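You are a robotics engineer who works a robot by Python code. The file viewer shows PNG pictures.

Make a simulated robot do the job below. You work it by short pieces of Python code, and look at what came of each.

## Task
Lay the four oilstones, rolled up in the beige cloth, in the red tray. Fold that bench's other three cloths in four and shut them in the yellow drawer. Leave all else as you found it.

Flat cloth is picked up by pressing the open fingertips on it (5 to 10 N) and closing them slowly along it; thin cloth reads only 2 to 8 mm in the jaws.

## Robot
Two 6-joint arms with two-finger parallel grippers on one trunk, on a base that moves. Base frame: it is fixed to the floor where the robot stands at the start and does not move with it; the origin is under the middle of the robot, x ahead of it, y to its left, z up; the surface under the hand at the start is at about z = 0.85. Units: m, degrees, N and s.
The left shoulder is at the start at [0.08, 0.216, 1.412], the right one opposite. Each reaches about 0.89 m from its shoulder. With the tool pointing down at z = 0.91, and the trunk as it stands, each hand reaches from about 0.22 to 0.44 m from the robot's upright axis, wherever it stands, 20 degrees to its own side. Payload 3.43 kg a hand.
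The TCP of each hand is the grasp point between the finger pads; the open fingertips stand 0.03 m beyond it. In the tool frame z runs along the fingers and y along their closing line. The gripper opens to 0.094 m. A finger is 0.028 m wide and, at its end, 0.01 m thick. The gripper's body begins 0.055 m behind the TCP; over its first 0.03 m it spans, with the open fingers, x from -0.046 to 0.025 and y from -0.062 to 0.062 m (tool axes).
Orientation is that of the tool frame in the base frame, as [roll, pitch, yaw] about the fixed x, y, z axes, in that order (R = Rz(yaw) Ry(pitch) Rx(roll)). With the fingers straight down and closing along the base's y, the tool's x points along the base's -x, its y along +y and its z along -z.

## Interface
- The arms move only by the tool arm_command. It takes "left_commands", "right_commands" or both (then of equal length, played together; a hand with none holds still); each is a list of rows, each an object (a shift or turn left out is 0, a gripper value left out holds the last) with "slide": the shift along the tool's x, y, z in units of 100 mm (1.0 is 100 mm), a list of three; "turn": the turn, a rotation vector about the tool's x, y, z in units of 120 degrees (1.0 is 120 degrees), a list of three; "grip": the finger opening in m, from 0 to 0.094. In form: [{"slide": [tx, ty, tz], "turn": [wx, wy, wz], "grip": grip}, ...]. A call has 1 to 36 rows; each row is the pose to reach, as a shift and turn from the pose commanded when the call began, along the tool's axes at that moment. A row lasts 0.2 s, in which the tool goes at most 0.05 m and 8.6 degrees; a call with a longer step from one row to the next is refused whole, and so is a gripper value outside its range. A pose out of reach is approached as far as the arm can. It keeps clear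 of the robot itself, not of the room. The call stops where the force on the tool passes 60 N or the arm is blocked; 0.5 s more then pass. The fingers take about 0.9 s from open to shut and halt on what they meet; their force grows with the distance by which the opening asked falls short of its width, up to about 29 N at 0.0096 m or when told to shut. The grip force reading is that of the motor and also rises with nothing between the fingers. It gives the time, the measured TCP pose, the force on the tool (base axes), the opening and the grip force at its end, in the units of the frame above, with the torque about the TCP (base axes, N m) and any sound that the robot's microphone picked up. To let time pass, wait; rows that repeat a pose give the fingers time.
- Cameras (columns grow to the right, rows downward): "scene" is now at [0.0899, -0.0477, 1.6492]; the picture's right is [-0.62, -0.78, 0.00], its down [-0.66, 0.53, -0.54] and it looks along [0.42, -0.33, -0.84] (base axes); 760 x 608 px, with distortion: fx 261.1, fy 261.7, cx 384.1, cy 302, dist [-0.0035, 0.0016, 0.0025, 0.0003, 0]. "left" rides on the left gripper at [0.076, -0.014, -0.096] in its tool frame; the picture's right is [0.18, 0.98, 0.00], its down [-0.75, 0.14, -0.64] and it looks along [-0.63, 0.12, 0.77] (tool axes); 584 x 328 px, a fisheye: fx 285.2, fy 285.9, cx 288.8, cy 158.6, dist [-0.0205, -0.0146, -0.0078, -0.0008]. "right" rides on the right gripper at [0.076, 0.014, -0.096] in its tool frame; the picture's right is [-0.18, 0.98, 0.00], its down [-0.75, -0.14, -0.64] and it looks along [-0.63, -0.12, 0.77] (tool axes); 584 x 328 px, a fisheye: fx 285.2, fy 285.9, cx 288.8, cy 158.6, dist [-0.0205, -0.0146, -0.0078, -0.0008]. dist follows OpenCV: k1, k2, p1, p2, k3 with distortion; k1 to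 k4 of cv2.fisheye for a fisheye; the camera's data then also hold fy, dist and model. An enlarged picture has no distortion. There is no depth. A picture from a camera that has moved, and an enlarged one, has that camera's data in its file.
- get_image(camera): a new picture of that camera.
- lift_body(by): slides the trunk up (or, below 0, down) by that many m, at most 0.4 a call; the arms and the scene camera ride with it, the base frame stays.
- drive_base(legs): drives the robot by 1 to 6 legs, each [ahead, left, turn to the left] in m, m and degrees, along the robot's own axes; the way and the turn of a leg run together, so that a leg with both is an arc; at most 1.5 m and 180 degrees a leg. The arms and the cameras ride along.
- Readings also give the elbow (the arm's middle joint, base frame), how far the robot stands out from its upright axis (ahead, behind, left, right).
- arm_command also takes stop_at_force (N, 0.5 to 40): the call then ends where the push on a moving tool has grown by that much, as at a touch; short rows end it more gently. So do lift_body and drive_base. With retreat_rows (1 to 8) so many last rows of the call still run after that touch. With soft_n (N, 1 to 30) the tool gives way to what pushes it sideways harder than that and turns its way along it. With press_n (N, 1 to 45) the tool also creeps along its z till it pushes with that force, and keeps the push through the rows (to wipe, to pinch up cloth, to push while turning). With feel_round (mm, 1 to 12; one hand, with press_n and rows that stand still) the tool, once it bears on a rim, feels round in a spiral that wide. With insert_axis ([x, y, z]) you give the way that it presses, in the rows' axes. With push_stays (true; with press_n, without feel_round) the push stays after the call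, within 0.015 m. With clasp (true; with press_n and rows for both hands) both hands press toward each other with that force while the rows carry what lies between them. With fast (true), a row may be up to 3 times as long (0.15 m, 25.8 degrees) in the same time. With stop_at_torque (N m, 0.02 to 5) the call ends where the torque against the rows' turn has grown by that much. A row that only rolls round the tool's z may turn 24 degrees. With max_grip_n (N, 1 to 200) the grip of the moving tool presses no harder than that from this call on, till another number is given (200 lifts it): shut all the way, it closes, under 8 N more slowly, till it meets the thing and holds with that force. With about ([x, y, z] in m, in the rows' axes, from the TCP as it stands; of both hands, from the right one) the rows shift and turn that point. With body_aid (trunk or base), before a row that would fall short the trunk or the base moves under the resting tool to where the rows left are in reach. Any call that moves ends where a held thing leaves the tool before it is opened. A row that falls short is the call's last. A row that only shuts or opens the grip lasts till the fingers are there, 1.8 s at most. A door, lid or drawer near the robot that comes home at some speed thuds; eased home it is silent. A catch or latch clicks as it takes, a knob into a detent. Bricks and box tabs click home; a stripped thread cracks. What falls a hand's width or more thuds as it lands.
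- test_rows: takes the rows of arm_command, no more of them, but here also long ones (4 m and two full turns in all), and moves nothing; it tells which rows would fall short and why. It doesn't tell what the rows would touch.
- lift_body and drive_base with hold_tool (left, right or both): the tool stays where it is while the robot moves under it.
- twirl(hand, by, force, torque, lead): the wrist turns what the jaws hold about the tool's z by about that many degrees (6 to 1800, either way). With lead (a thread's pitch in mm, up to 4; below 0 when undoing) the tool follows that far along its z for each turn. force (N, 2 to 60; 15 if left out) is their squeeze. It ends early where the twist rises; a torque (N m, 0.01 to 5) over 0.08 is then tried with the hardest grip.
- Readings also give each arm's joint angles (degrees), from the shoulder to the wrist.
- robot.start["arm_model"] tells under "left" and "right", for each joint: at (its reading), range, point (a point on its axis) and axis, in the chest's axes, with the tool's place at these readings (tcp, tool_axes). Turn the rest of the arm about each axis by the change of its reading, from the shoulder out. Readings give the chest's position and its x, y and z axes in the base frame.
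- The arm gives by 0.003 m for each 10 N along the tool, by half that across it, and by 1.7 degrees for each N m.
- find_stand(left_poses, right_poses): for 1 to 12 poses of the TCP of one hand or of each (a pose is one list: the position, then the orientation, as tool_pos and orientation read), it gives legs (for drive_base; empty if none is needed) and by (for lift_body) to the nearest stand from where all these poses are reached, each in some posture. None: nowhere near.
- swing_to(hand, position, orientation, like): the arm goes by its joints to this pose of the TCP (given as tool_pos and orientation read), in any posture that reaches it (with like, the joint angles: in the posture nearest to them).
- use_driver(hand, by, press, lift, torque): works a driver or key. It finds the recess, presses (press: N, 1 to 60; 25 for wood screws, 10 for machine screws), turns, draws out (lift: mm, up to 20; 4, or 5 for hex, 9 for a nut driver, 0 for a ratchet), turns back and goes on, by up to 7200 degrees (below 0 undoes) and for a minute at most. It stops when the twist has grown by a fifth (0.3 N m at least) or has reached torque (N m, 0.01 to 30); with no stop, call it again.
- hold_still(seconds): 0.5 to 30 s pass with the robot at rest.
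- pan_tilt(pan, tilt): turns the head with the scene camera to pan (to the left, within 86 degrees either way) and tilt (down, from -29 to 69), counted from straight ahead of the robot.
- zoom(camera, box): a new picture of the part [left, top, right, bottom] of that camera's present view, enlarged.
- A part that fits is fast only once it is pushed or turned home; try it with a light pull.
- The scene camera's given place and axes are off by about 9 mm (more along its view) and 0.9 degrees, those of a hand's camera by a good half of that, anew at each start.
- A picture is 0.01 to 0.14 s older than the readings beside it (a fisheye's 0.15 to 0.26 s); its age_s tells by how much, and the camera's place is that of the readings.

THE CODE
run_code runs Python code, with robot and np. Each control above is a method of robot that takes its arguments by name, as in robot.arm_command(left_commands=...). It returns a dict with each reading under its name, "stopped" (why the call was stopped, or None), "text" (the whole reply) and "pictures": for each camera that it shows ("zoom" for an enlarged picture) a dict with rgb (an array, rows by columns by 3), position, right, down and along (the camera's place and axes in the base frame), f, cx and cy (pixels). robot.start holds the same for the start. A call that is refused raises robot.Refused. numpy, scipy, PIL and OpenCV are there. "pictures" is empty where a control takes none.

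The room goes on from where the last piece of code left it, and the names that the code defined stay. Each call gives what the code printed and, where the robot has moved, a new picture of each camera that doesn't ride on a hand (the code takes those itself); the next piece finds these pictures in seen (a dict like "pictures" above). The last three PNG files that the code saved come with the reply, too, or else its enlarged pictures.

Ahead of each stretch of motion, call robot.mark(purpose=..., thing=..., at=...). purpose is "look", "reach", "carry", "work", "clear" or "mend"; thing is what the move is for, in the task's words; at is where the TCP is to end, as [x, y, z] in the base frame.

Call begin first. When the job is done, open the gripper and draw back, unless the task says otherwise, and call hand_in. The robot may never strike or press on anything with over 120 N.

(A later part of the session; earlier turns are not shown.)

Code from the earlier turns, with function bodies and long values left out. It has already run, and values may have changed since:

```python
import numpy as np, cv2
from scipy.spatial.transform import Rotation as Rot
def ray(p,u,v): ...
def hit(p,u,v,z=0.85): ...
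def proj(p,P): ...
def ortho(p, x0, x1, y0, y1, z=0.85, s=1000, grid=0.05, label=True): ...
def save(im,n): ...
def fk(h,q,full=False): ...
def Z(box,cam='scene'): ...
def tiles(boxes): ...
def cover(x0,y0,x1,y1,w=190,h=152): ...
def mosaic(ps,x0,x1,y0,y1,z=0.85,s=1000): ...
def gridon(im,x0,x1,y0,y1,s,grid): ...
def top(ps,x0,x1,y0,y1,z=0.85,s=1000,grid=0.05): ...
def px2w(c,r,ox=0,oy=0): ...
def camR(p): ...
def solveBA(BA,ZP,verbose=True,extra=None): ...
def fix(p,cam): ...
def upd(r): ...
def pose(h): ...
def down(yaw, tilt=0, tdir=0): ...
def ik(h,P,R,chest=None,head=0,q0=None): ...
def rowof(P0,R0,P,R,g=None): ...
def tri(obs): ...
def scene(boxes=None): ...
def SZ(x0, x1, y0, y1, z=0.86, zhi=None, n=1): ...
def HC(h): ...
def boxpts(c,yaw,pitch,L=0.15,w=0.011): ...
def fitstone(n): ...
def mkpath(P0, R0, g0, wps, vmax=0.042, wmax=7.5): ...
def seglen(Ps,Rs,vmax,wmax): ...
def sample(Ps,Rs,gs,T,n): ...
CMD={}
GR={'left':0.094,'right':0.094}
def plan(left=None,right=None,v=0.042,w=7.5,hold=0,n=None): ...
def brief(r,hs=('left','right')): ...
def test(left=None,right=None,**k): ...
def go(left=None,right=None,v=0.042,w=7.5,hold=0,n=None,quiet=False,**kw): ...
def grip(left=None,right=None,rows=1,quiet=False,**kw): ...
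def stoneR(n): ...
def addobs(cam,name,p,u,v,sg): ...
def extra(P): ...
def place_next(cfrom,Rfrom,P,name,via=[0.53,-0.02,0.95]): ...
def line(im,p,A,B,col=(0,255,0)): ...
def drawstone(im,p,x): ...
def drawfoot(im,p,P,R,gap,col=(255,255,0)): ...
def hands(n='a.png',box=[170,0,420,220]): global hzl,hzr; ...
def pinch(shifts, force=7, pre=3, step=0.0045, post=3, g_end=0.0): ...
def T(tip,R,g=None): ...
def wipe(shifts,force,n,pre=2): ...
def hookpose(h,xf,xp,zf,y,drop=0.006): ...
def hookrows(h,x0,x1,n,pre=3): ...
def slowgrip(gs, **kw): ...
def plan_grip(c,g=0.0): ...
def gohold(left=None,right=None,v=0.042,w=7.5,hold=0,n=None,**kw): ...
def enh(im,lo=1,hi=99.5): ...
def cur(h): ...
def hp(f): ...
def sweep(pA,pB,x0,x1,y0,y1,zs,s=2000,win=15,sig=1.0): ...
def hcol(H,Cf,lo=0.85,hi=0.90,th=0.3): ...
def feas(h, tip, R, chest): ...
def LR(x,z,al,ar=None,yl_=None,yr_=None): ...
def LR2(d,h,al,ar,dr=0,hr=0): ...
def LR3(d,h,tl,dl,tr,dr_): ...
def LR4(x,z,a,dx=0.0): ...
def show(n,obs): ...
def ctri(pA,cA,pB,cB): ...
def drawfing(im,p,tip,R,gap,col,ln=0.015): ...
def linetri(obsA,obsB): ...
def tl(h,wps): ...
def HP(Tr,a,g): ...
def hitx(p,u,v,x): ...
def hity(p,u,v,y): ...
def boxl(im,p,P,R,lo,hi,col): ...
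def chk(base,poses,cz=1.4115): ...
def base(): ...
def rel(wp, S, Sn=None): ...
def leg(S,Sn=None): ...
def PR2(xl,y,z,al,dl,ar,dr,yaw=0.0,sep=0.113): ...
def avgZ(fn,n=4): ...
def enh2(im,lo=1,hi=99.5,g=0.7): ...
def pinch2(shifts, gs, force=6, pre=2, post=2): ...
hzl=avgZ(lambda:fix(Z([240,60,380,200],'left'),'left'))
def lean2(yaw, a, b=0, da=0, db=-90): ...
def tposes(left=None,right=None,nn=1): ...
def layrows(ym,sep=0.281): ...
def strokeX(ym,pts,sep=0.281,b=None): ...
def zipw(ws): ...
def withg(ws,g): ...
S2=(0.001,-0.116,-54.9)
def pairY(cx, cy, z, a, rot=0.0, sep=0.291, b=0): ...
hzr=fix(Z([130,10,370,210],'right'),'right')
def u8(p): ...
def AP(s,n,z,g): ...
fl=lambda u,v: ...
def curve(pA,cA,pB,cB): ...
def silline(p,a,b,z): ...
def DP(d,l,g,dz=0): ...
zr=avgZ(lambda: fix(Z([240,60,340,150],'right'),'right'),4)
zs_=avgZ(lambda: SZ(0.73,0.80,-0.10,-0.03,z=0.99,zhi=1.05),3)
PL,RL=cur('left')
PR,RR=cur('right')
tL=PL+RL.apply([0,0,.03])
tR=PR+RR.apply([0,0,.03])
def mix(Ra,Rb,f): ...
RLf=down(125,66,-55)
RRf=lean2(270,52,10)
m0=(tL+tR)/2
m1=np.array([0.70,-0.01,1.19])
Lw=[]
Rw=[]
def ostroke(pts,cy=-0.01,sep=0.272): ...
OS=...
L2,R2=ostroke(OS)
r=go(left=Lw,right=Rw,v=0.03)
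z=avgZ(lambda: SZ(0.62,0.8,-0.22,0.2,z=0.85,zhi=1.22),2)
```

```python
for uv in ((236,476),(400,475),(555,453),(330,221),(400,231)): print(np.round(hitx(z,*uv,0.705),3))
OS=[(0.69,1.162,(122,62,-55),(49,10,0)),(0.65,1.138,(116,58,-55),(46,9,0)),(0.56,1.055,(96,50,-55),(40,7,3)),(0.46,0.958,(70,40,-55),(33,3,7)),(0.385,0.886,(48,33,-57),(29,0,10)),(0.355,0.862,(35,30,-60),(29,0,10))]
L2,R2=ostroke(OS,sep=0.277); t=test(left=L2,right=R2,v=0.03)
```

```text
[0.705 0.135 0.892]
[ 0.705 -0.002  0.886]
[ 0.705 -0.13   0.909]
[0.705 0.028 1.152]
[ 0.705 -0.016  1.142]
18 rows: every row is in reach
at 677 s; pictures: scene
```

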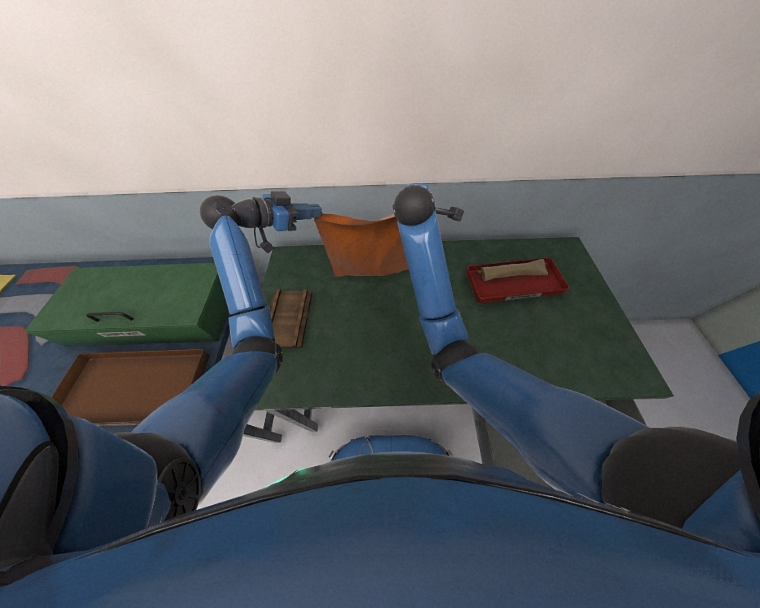

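```python
robot.mark(purpose='work',thing='orange cloth, lay out flat',at=[0.348,0.141,0.888])
r=go(left=L2,right=R2,v=0.03)
z=avgZ(lambda: SZ(0.30,0.70,-0.2,0.2),2); save(top(u8(z),0.28,0.72,-0.22,0.22,z=0.851,s=2000),'a.png')
hands('b.png',[130,0,460,220]); save(np.hstack([enh2(hzl['rgb']),enh2(hzr['rgb'])]),'b.png')
```

```text
t=680.9 stopped=None
 left [0.3471 0.1409 0.8887] [150.2   2.8  34.3] F=[-0.2 -0.6 -0.6] gap=0.0015 gf=29.5
 right [ 0.34   -0.1508  0.8887] [-151.     0.1  -80.1] F=[0.3 2.9 0.4] gap=0.0019 gf=16.2
 left joints allow a turn about the tool's z of: [10.0, -330.0]
 right joints allow a turn about the tool's z of: [240.0, -100.0]
at 681 s; pictures: scene, a.png, b.png
```

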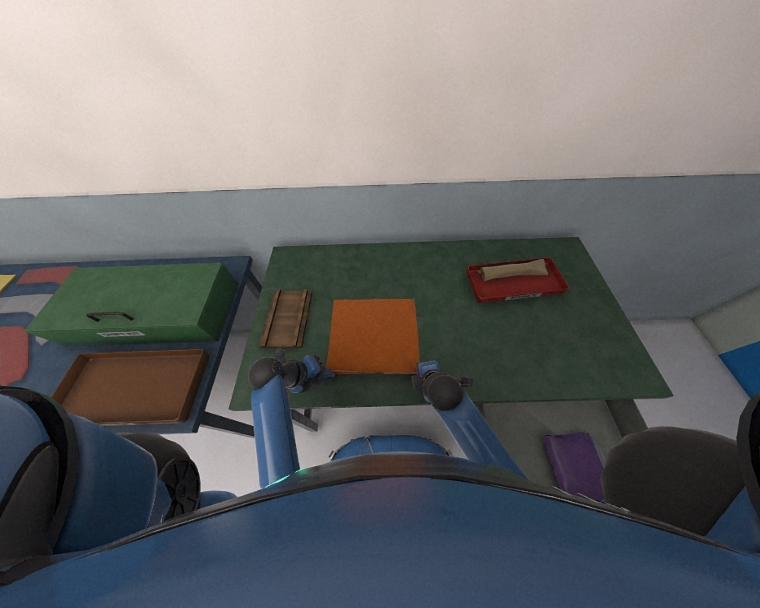

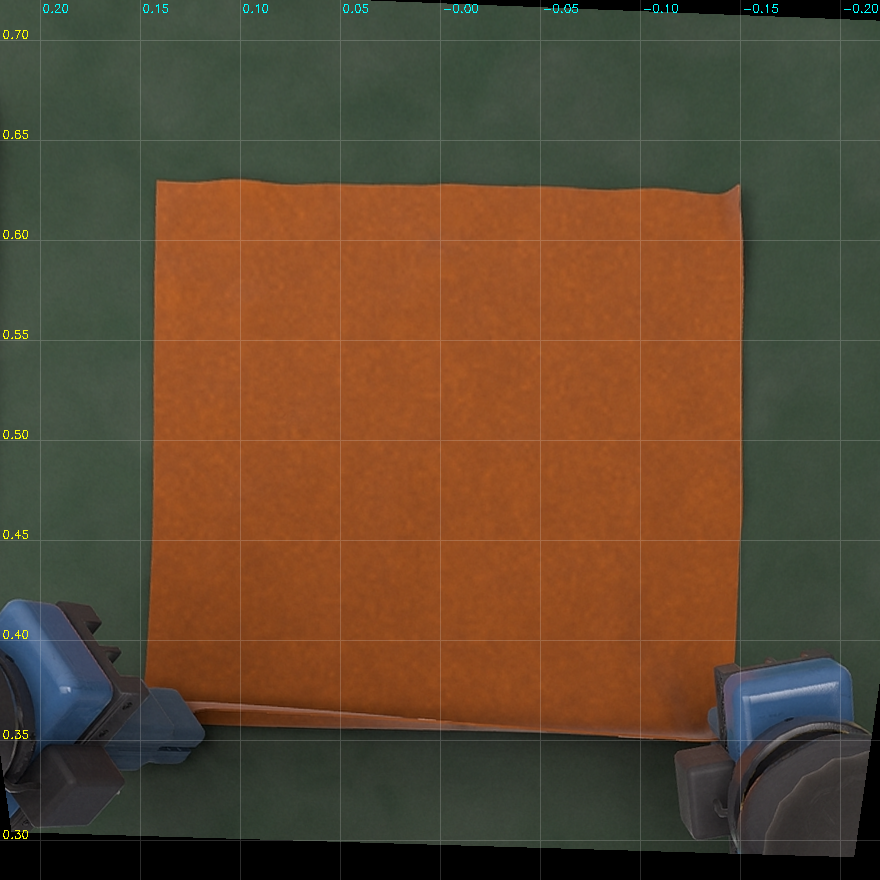

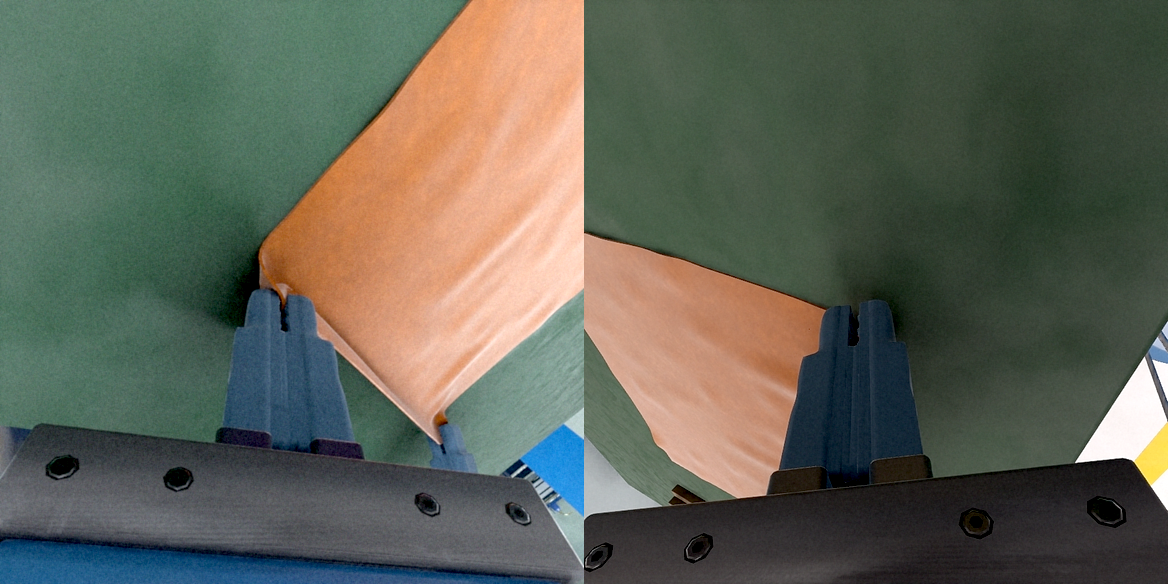

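```python
for (x,yl,al,dl) in ((0.342,62,32,-28),(0.345,62,28,-28),(0.345,55,30,-35),(0.345,70,28,-20)):
    Lw=[T((x,0.128,0.860),down(yl,al,dl),0),T((x-0.02,0.135,0.868),down(yl,al-4,dl),0.016),T((x-0.015,0.138,0.90),down(yl+5,al-12,dl),0.02)]
    Rw=[T((x,-0.149,0.860),lean2(277,31,0,7),0),T((x-0.02,-0.15,0.868),lean2(277,27,0,7),0.016),T((x-0.015,-0.15,0.90),lean2(275,18,0,5),0.02)]
    print(x,yl,al,dl); tposes(Lw,Rw)
```

```text
0.342 62 32 -28
every row is in reach
0.345 62 28 -28
every row is in reach
0.345 55 30 -35
every row is in reach
0.345 70 28 -20
every row is in reach
at 681 s; pictures: scene
```

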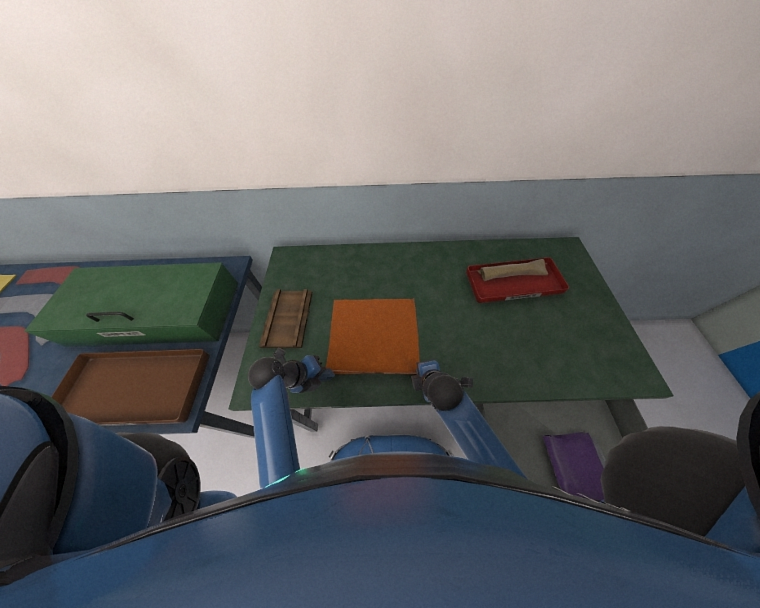

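```python
r=go(left=[T((0.345,0.128,0.861),down(60,32,-30),0)],right=[T((0.345,-0.148,0.861),lean2(277,32,0,7),0)])
robot.mark(purpose='clear',thing='orange cloth',at=[0.40,0.14,0.94])
r=go(left=[T((0.342,0.129,0.862),down(60,32,-30),0.014)],right=[T((0.342,-0.148,0.862),lean2(277,32,0,7),0.014)],n=2,hold=1)
Lw=[T((0.322,0.137,0.869),down(62,28,-30),0.016),T((0.335,0.14,0.902),down(70,18,-28),0.024),T((0.42,0.14,0.91),down(84,5,-20),0.03),T((0.475,0.139,0.90),down(90),0.03)]
Rw=[T((0.322,-0.15,0.869),lean2(277,28,0,7),0.016),T((0.335,-0.15,0.902),lean2(275,18,0,5),0.024),T((0.42,-0.146,0.91),lean2(271,5,0,1),0.03),T((0.472,-0.145,0.90),down(270),0.03)]
t=test(left=Lw,right=Rw,v=0.03)
if 'short' not in t['text']:
    r=go(left=Lw,right=Rw,v=0.03)
    z=avgZ(lambda: SZ(0.30,0.68,-0.2,0.2),2); save(top(u8(z),0.28,0.68,-0.2,0.2,z=0.851,s=2200),'b.png')
    hl=HC('left'); hr=HC('right'); save(np.hstack([top(hl,0.28,0.68,-0.2,0.2,z=0.851,s=1500),top(hr,0.28,0.68,-0.2,0.2,z=0.851,s=1500)]),'a.png')
```

```text
t=682.3 stopped=None
 left [0.3312 0.1349 0.8872] [148.    0.2  60. ] F=[-1.1 -1.1 -0.6] gap=0.0015 gf=28.5
 right [ 0.3293 -0.1491  0.8869] [-148.1    0.3  -82.8] F=[-0.2  4.   1. ] gap=0.0019 gf=16.0
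 left joints allow a turn about the tool's z of: [40.0, -300.0]
 right joints allow a turn about the tool's z of: [230.0, -110.0]
t=683.4 stopped=None
 left [0.3279 0.1376 0.887 ] [148.2  -0.2  60.1] F=[ 0.   1.5 -1. ] gap=0.0137 gf=0.2
 right [ 0.3255 -0.1501  0.8878] [-148.1    0.1  -82.8] F=[-0.5  1.  -0.2] gap=0.0141 gf=0.0
 left joints allow a turn about the tool's z of: [30.0, -300.0]
 right joints allow a turn about the tool's z of: [230.0, -110.0]
9 rows: every row is in reach
t=685.7 stopped=None
 left [0.4745 0.1397 0.9303] [-179.9   -0.3   90.1] F=[ 0.3  1.2 -0.8] gap=0.0293 gf=0.1
 right [ 0.4717 -0.1456  0.9304] [-179.9    0.2  -89.9] F=[0.1 1.1 0.5] gap=0.0289 gf=0.0
 left joints allow a turn about the tool's z of: [80.0, -250.0]
 right joints allow a turn about the tool's z of: [240.0, -100.0]
at 686 s; pictures: scene, b.png, a.png
```

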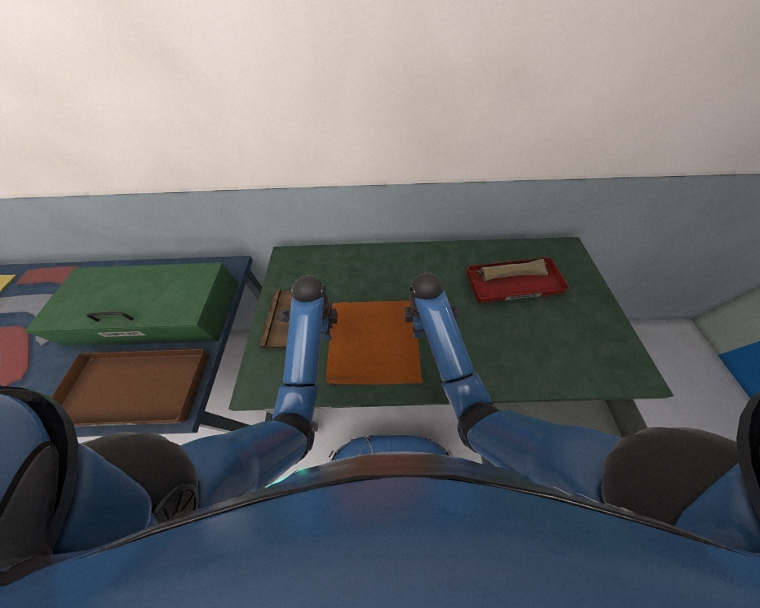

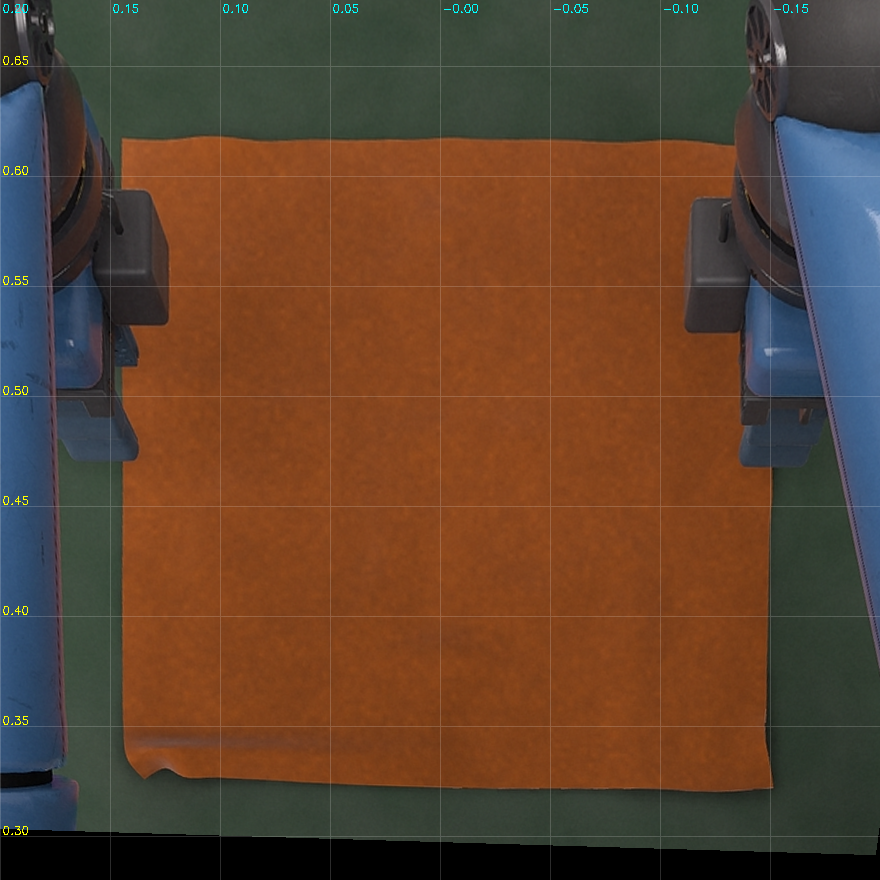

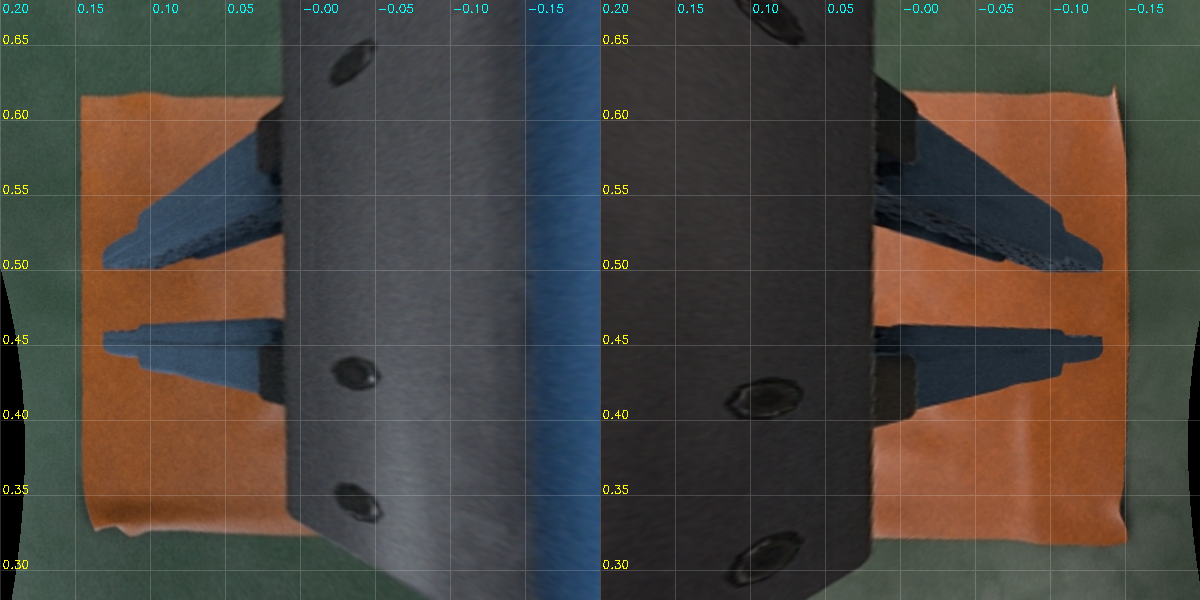

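```python
robot.mark(purpose='reach',thing='orange cloth, midpoints of two opposite edges',at=[0.471,0.139,0.884])
r=go(left=[T((0.471,0.1385,0.8535),down(90),0.03)],right=[T((0.470,-0.145,0.8535),down(270),0.03)],v=0.025)
robot.mark(purpose='work',thing='orange cloth, pinch at the fold line',at=[0.471,0.14,0.882])
r=pinch({'left':(0,0.002,0),'right':(0,-0.002,0)},force=6,pre=1,step=0.005,post=1)
hands('a.png')
```

```text
t=687.0 stopped=None
 left [0.4706 0.1392 0.8827] [-179.9   -0.3   90. ] F=[-2.2  1.1  0.5] gap=0.0293 gf=0.0
 right [ 0.4698 -0.1455  0.8833] [-179.9    0.2  -89.9] F=[ 0.9  0.9 -0.5] gap=0.0289 gf=0.0
 left joints allow a turn about the tool's z of: [80.0, -250.0]
 right joints allow a turn about the tool's z of: [240.0, -100.0]
t=708.1 stopped=None
 left [0.4705 0.1409 0.8814] [179.9  -0.1  90. ] F=[-1.1  0.4  6.7] gap=0.0023 gf=28.9
 right [ 0.4687 -0.146   0.8816] [-179.7   -0.1  -89.9] F=[2.1 2.8 5.7] gap=0.0023 gf=29.1
 left joints allow a turn about the tool's z of: [80.0, -250.0]
 right joints allow a turn about the tool's z of: [240.0, -90.0]
at 708 s; pictures: scene, a.png
```

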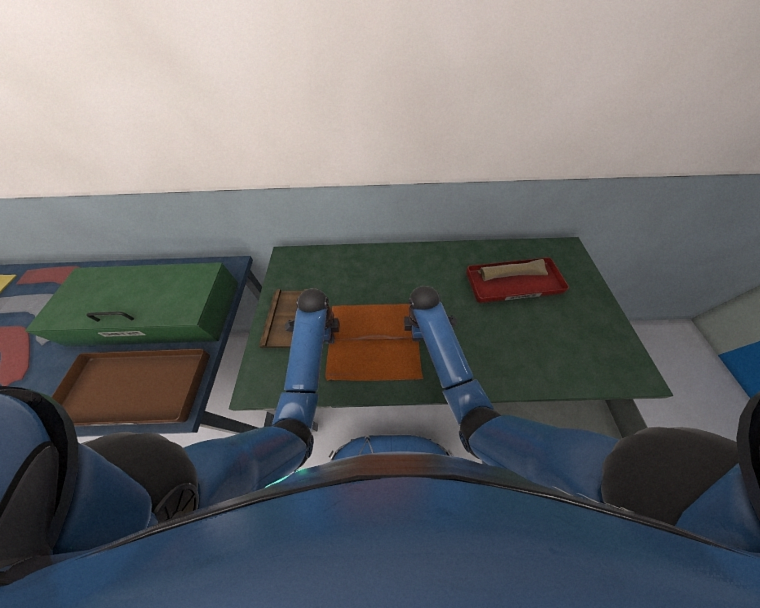

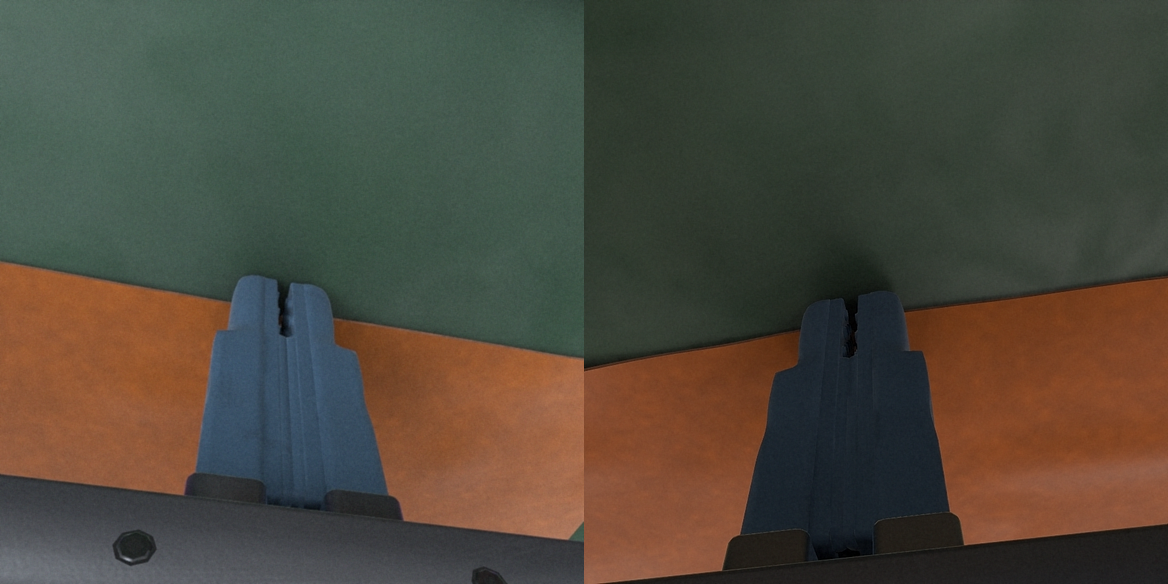

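```python
so=0.284
up=[pairY(0.470,-0.002,0.875,3,0,0.285),pairY(0.475,0.008,0.94,16,2,so),pairY(0.49,0.045,1.016,30,12,so)]
L,Rr=zipw(up); t=test(left=L,right=Rr,v=0.03)
if 'short' not in t['text']:
    robot.mark(purpose='work',thing='orange cloth, first fold',at=[0.447,0.18,1.042])
    r=gohold(left=L,right=Rr,v=0.03)
    hands('a.png',[150,0,440,220]); save(np.hstack([enh2(hzl['rgb']),enh2(hzr['rgb'])]),'a.png')
    z=SZ(0.35,0.6,-0.14,0.25,zhi=1.03); save(z['rgb'],'b.png')
```

```text
8 rows: every row is in reach
t=710.2 stopped=None
 left [0.4456 0.1813 1.0417] [149.9  -0.2 101.9] F=[-0.1  2.6 -1. ] gap=0.0023 gf=28.9
 right [ 0.5066 -0.0989  1.0407] [-150.3    0.3  -78.1] F=[-0.7  0.2  0.3] gap=0.0023 gf=28.8
 left joints allow a turn about the tool's z of: [90.0, -250.0]
 right joints allow a turn about the tool's z of: [250.0, -90.0]
at 711 s; pictures: scene, a.png, b.png
```

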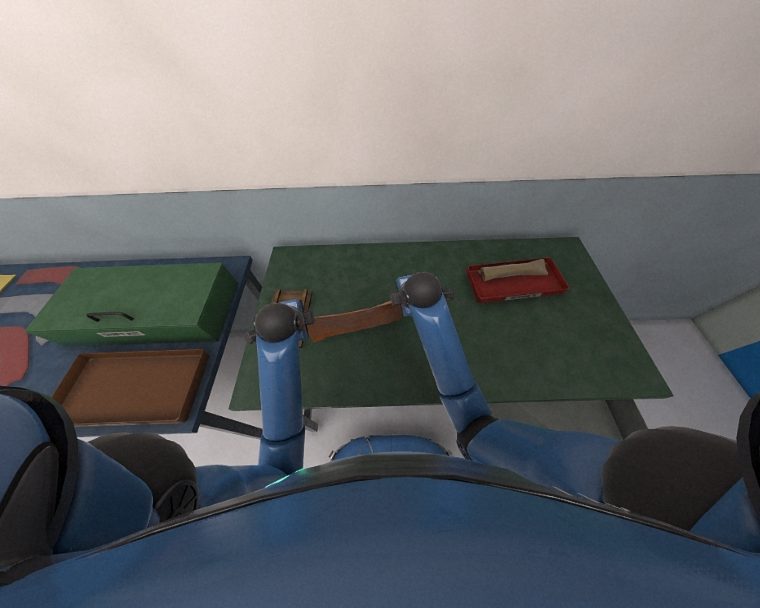

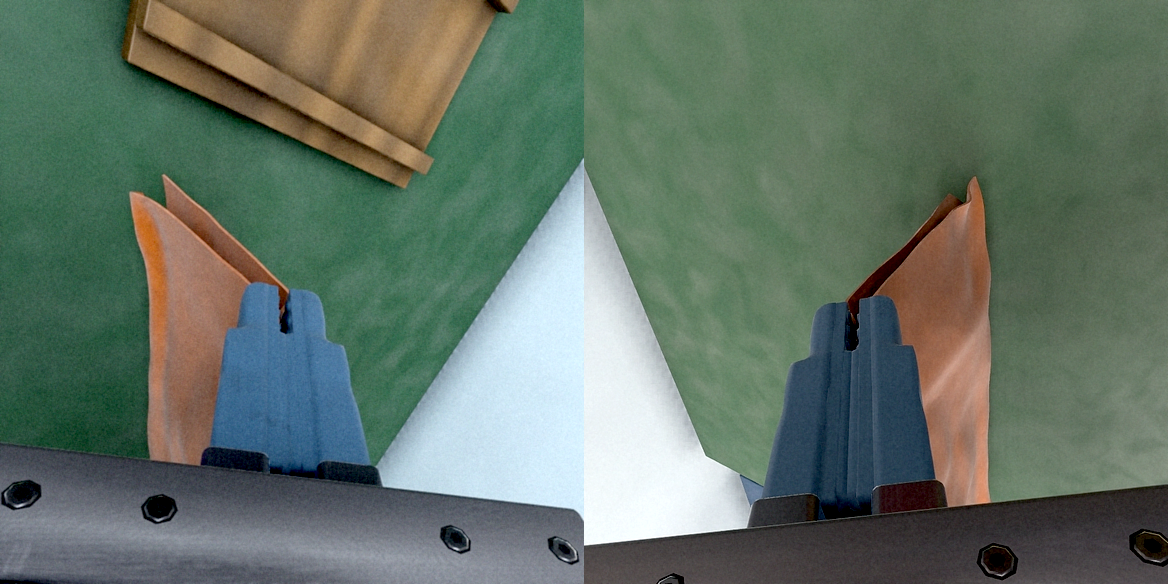

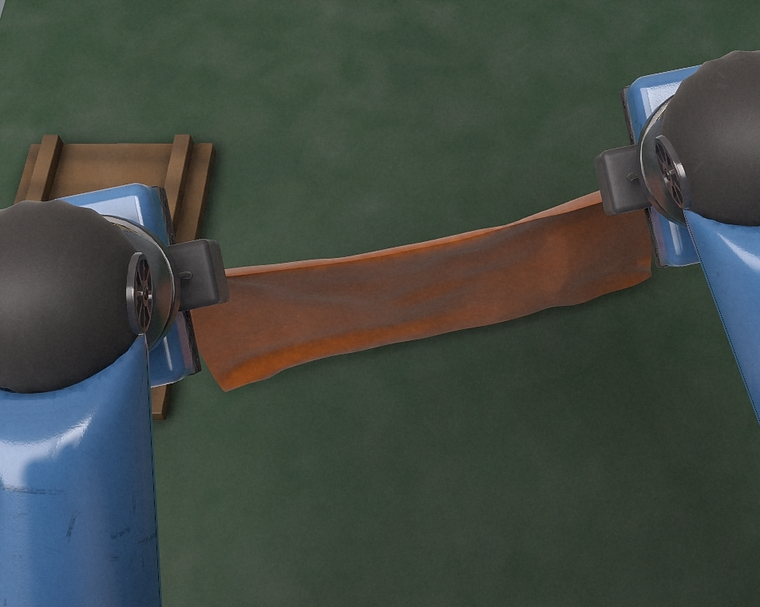

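```python
robot.mark(purpose='carry',thing='orange cloth to the bench above the drawer',at=[0.53,-0.268,1.03])
r=upd(robot.drive_base(legs=[leg(S2)])); CMD.clear(); brief(r); print(base())
PL,RL=cur('left'); PR,RR=cur('right'); tL=PL+RL.apply([0,0,.03]); tR=PR+RR.apply([0,0,.03]); m=(tL+tR)/2; rot0=np.degrees(np.arctan2(*(tL-tR)[[1,0]]))-90; print(m,rot0)
mv=[pairY((m[0]+0.545)/2,(m[1]-0.41)/2,1.016,30,rot0/2,so,b=4),pairY(0.535,-0.412,1.012,31,-3,so,b=7),pairY(0.545,-0.41,1.006,32,0,so,b=7)]
L,Rr=zipw(mv); t=test(left=L,right=Rr,v=0.035,w=6)
if 'short' not in t['text']:
    r=gohold(left=L,right=Rr,v=0.035,w=6)
    hands('a.png',[150,0,440,220]); save(np.hstack([enh2(hzl['rgb']),enh2(hzr['rgb'])]),'a.png')
    z=SZ(0.45,0.62,-0.60,-0.24,zhi=1.0); save(z['rgb'],'b.png')
```

```text
t=714.3 stopped=None
 left [ 0.4474 -0.3484  1.041 ] [149.9  -0.1  47.1] F=[-0.3  1.1 -1. ] gap=0.0023 gf=28.3
 right [ 0.2539 -0.5595  1.0406] [-150.3    0.3 -132.8] F=[0.2 1.2 1.1] gap=0.0023 gf=29.6
(0.0007, -0.1154, -56.1)
[ 0.3617 -0.4641  1.0148] -42.54545125585783
10 rows: every row is in reach
t=717.2 stopped=None
 left [ 0.5283 -0.2683  1.0319] [147.9  -0.2  90.1] F=[1.3 2.3 0.2] gap=0.0023 gf=28.9
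 right [ 0.5285 -0.5486  1.0313] [-147.7   -5.9  -94. ] F=[-1.1 -0.7  0. ] gap=0.0023 gf=28.5
 left joints allow a turn about the tool's z of: [110.0, -220.0]
 right joints allow a turn about the tool's z of: [280.0, -60.0]
at 719 s; pictures: scene, a.png, b.png
```

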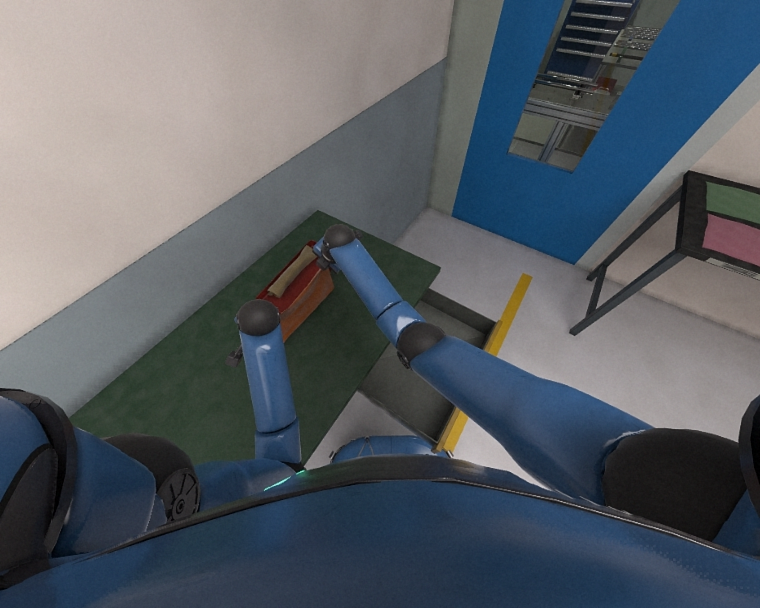

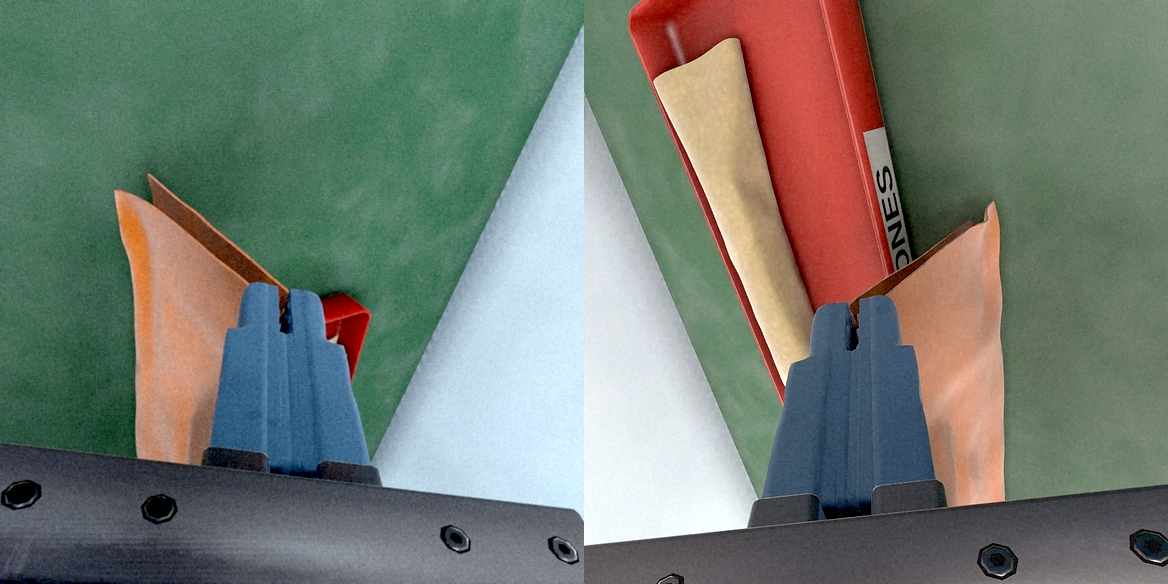

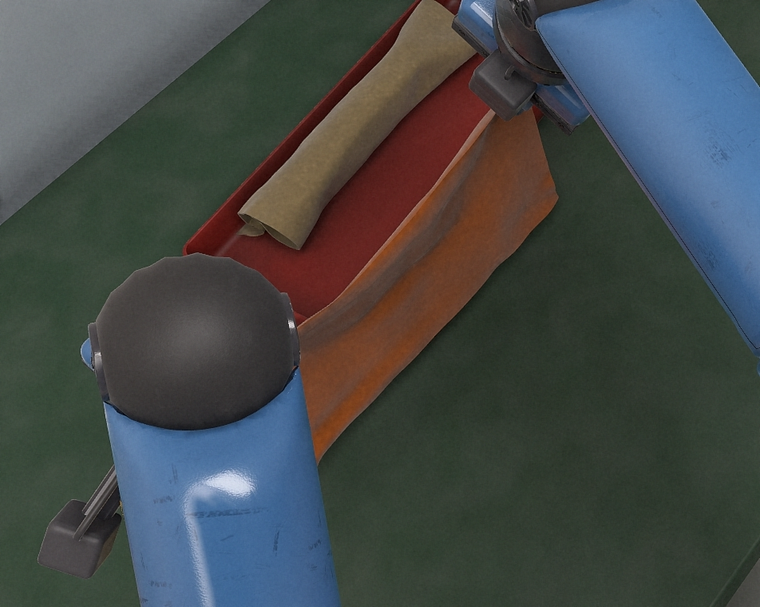

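```python
show('right corner',[(z,559,198),(hzr,994-584,201)])
h1=curve(hzl,[(121,230),(130,270),(135,330),(136,400),(136,450)],z,[(300,485),(319,459),(345,428),(385,388),(440,331),(480,285),(520,245),(558,200)])
h2=curve(hzr,[(1000-584,260),(1002-584,330),(1003-584,400),(1004-584,480)],z,[(300,485),(319,459),(345,428),(385,388),(440,331),(480,285),(520,245),(558,200)])
print(hity(hzl,115,190,-0.266))
```

```text
right corner [ 0.5495 -0.5618  0.8619] [0.7, 1.1]
[ 0.5331 -0.2858  0.8817] [0.1, 0.1]
[ 0.5392 -0.3109  0.8757] [0.0, 0.0]
[ 0.545  -0.3575  0.8657] [0.0, 0.0]
[ 0.5471 -0.4228  0.8598] [0.0, 0.0]
[ 0.5434 -0.4668  0.8689] [0.1, 0.1]
[ 0.5486 -0.5288  0.8587] [0.1, 0.1]
[ 0.5473 -0.486   0.8611] [0.1, 0.1]
[ 0.5485 -0.4314  0.858 ] [0.0, 0.0]
[ 0.5481 -0.3585  0.8605] [0.1, 0.1]
[ 0.5304 -0.266   0.8832]
at 719 s; pictures: none, as the robot has not moved
```

```python
st=[pairY(x,-0.41,z_,a,0,so,b=b_) for x,z_,a,b_ in [(0.533,0.996,32,7),(0.498,0.985,31,7),(0.462,0.971,31,6),(0.428,0.948,31,5),(0.39,0.911,33,3),(0.352,0.871,37,1),(0.337,0.861,40,0)]]
L,Rr=zipw(st); t=test(left=L,right=Rr,v=0.022)
if 'short' not in t['text']:
    robot.mark(purpose='work',thing='orange cloth, first fold',at=[0.318,-0.268,0.884])
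    r=gohold(left=L,right=Rr,v=0.022)
    z=SZ(0.26,0.56,-0.60,-0.22,zhi=0.9); save(enh2(z['rgb']),'b.png')
    hands('a.png',[150,0,440,220]); save(np.hstack([enh2(hzl['rgb']),enh2(hzr['rgb'])]),'a.png')
```

```text
14 rows: every row is in reach
t=722.4 stopped=None
 left [ 0.3169 -0.2683  0.8845] [140.    0.2  90. ] F=[3.4 1.9 1.5] gap=0.0023 gf=29.0
 right [ 0.3171 -0.553   0.8837] [-140.     0.   -90.1] F=[-0.8  2.3  0.3] gap=0.0023 gf=28.8
 left joints allow a turn about the tool's z of: [170.0, -160.0]
 right joints allow a turn about the tool's z of: [300.0, -30.0]
at 722 s; pictures: scene, b.png, a.png
```

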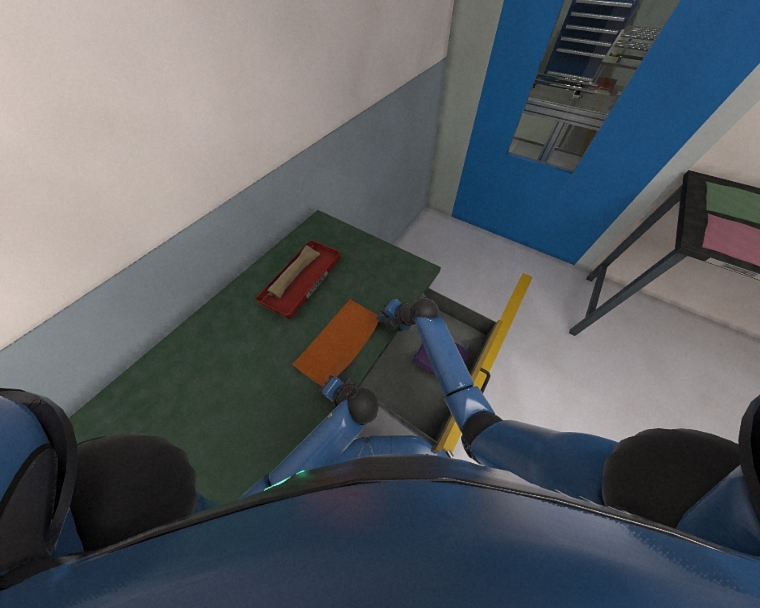

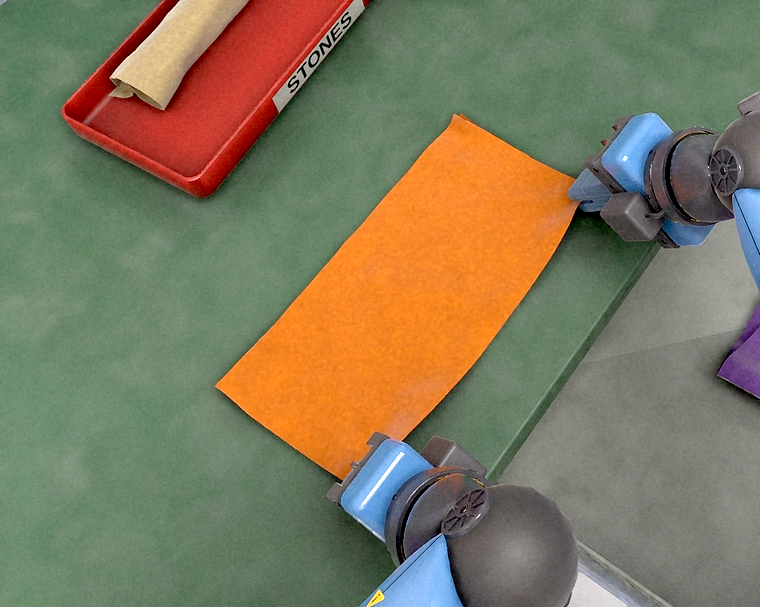

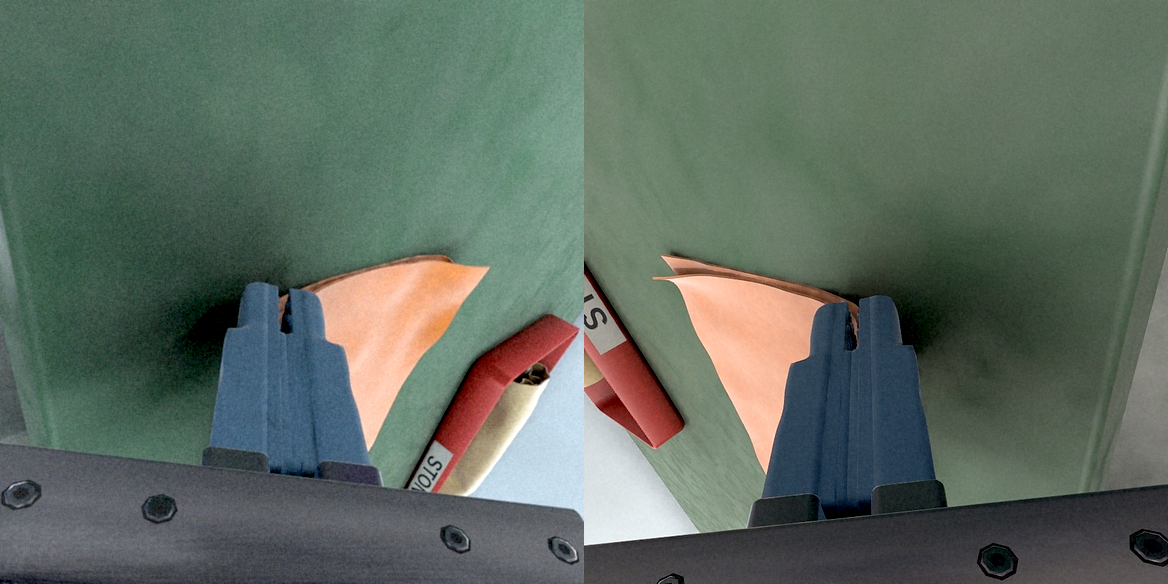

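```python
zl=avgZ(lambda: fix(Z([335,75,405,130],'left'),'left'),8); save(enh2(zl['rgb'],g=0.7),'a.png')
zs_=avgZ(lambda: SZ(0.40,0.50,-0.36,-0.24),5); save(enh2(zs_['rgb'],g=0.9),'b.png')
print(hit(hzl,450,258,0.854),hit(hzl,490,266,0.856), hit(z,215,386,0.856))
```

```text
[ 0.4556 -0.2634  0.854 ] [ 0.5049 -0.2738  0.856 ] [ 0.4745 -0.2623  0.856 ]
at 722 s; pictures: a.png, b.png
```

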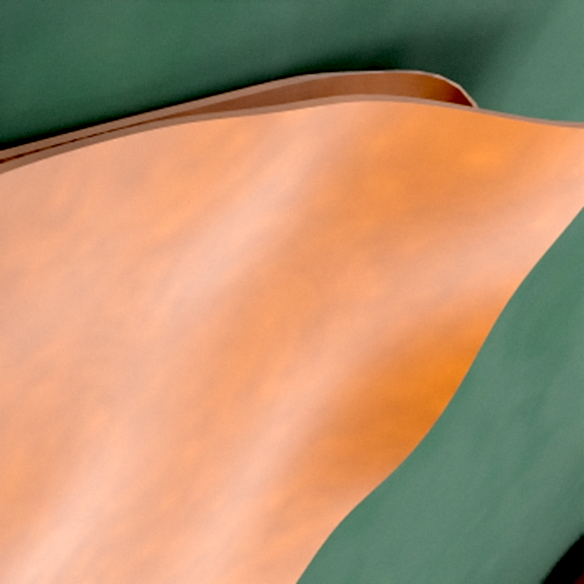

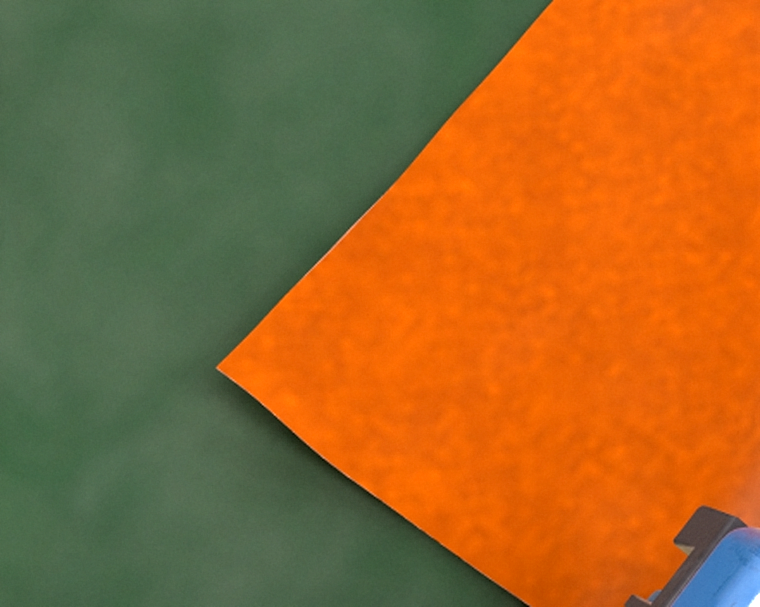

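```python
robot.mark(purpose='clear',thing='orange cloth',at=[0.30,-0.275,0.93])
L,Rr=zipw(withg([pairY(0.335,-0.41,0.863,40,0,so)],0.014))
r=go(left=L,right=Rr,n=2,hold=1)
Lw=[T((0.312,-0.267,0.872),lean2(90,38),0.016),T((0.315,-0.275,0.905),lean2(80,25),0.03)]
Rw=[T((0.312,-0.554,0.872),lean2(270,38,0),0.016),T((0.305,-0.543,0.905),lean2(260,25,2),0.03)]
r=go(left=Lw,right=Rw,v=0.025)
z=avgZ(lambda: SZ(0.28,0.52,-0.60,-0.22),3); z['rgb']=enh2(z['rgb'],g=0.9); save(top(z,0.26,0.54,-0.60,-0.22,z=0.854,s=2500),'c.png')
hzl=fix(Z([250,20,440,150],'left'),'left'); hzr=fix(Z([140,30,330,160],'right'),'right'); save(np.hstack([enh2(hzl['rgb']),enh2(hzr['rgb'])]),'a.png')
hl=HC('left'); hr=HC('right'); save(np.hstack([top(hl,0.28,0.52,-0.60,-0.22,z=0.854,s=1600),top(hr,0.28,0.52,-0.60,-0.22,z=0.854,s=1600)]),'b.png')
```

```text
t=723.5 stopped=None
 left [ 0.3154 -0.2685  0.8864] [140.    0.2  90. ] F=[2.3 3.9 2.4] gap=0.0144 gf=0.0
 right [ 0.3162 -0.5516  0.8857] [-140.     0.   -90.2] F=[-1.   1.1  0.2] gap=0.0144 gf=0.0
 left joints allow a turn about the tool's z of: [180.0, -160.0]
 right joints allow a turn about the tool's z of: [300.0, -30.0]
t=725.0 stopped=None
 left [ 0.3013 -0.2752  0.9329] [155.4  -4.2  80.7] F=[ 0.2  1.3 -0.4] gap=0.0285 gf=0.2
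 right [ 0.2922 -0.5418  0.9325] [-154.8    2.3 -100.1] F=[0.7 0.7 0.3] gap=0.0281 gf=0.1
 left joints allow a turn about the tool's z of: [150.0, -180.0]
 right joints allow a turn about the tool's z of: [280.0, -60.0]
at 725 s; pictures: scene, c.png, a.png, b.png
```

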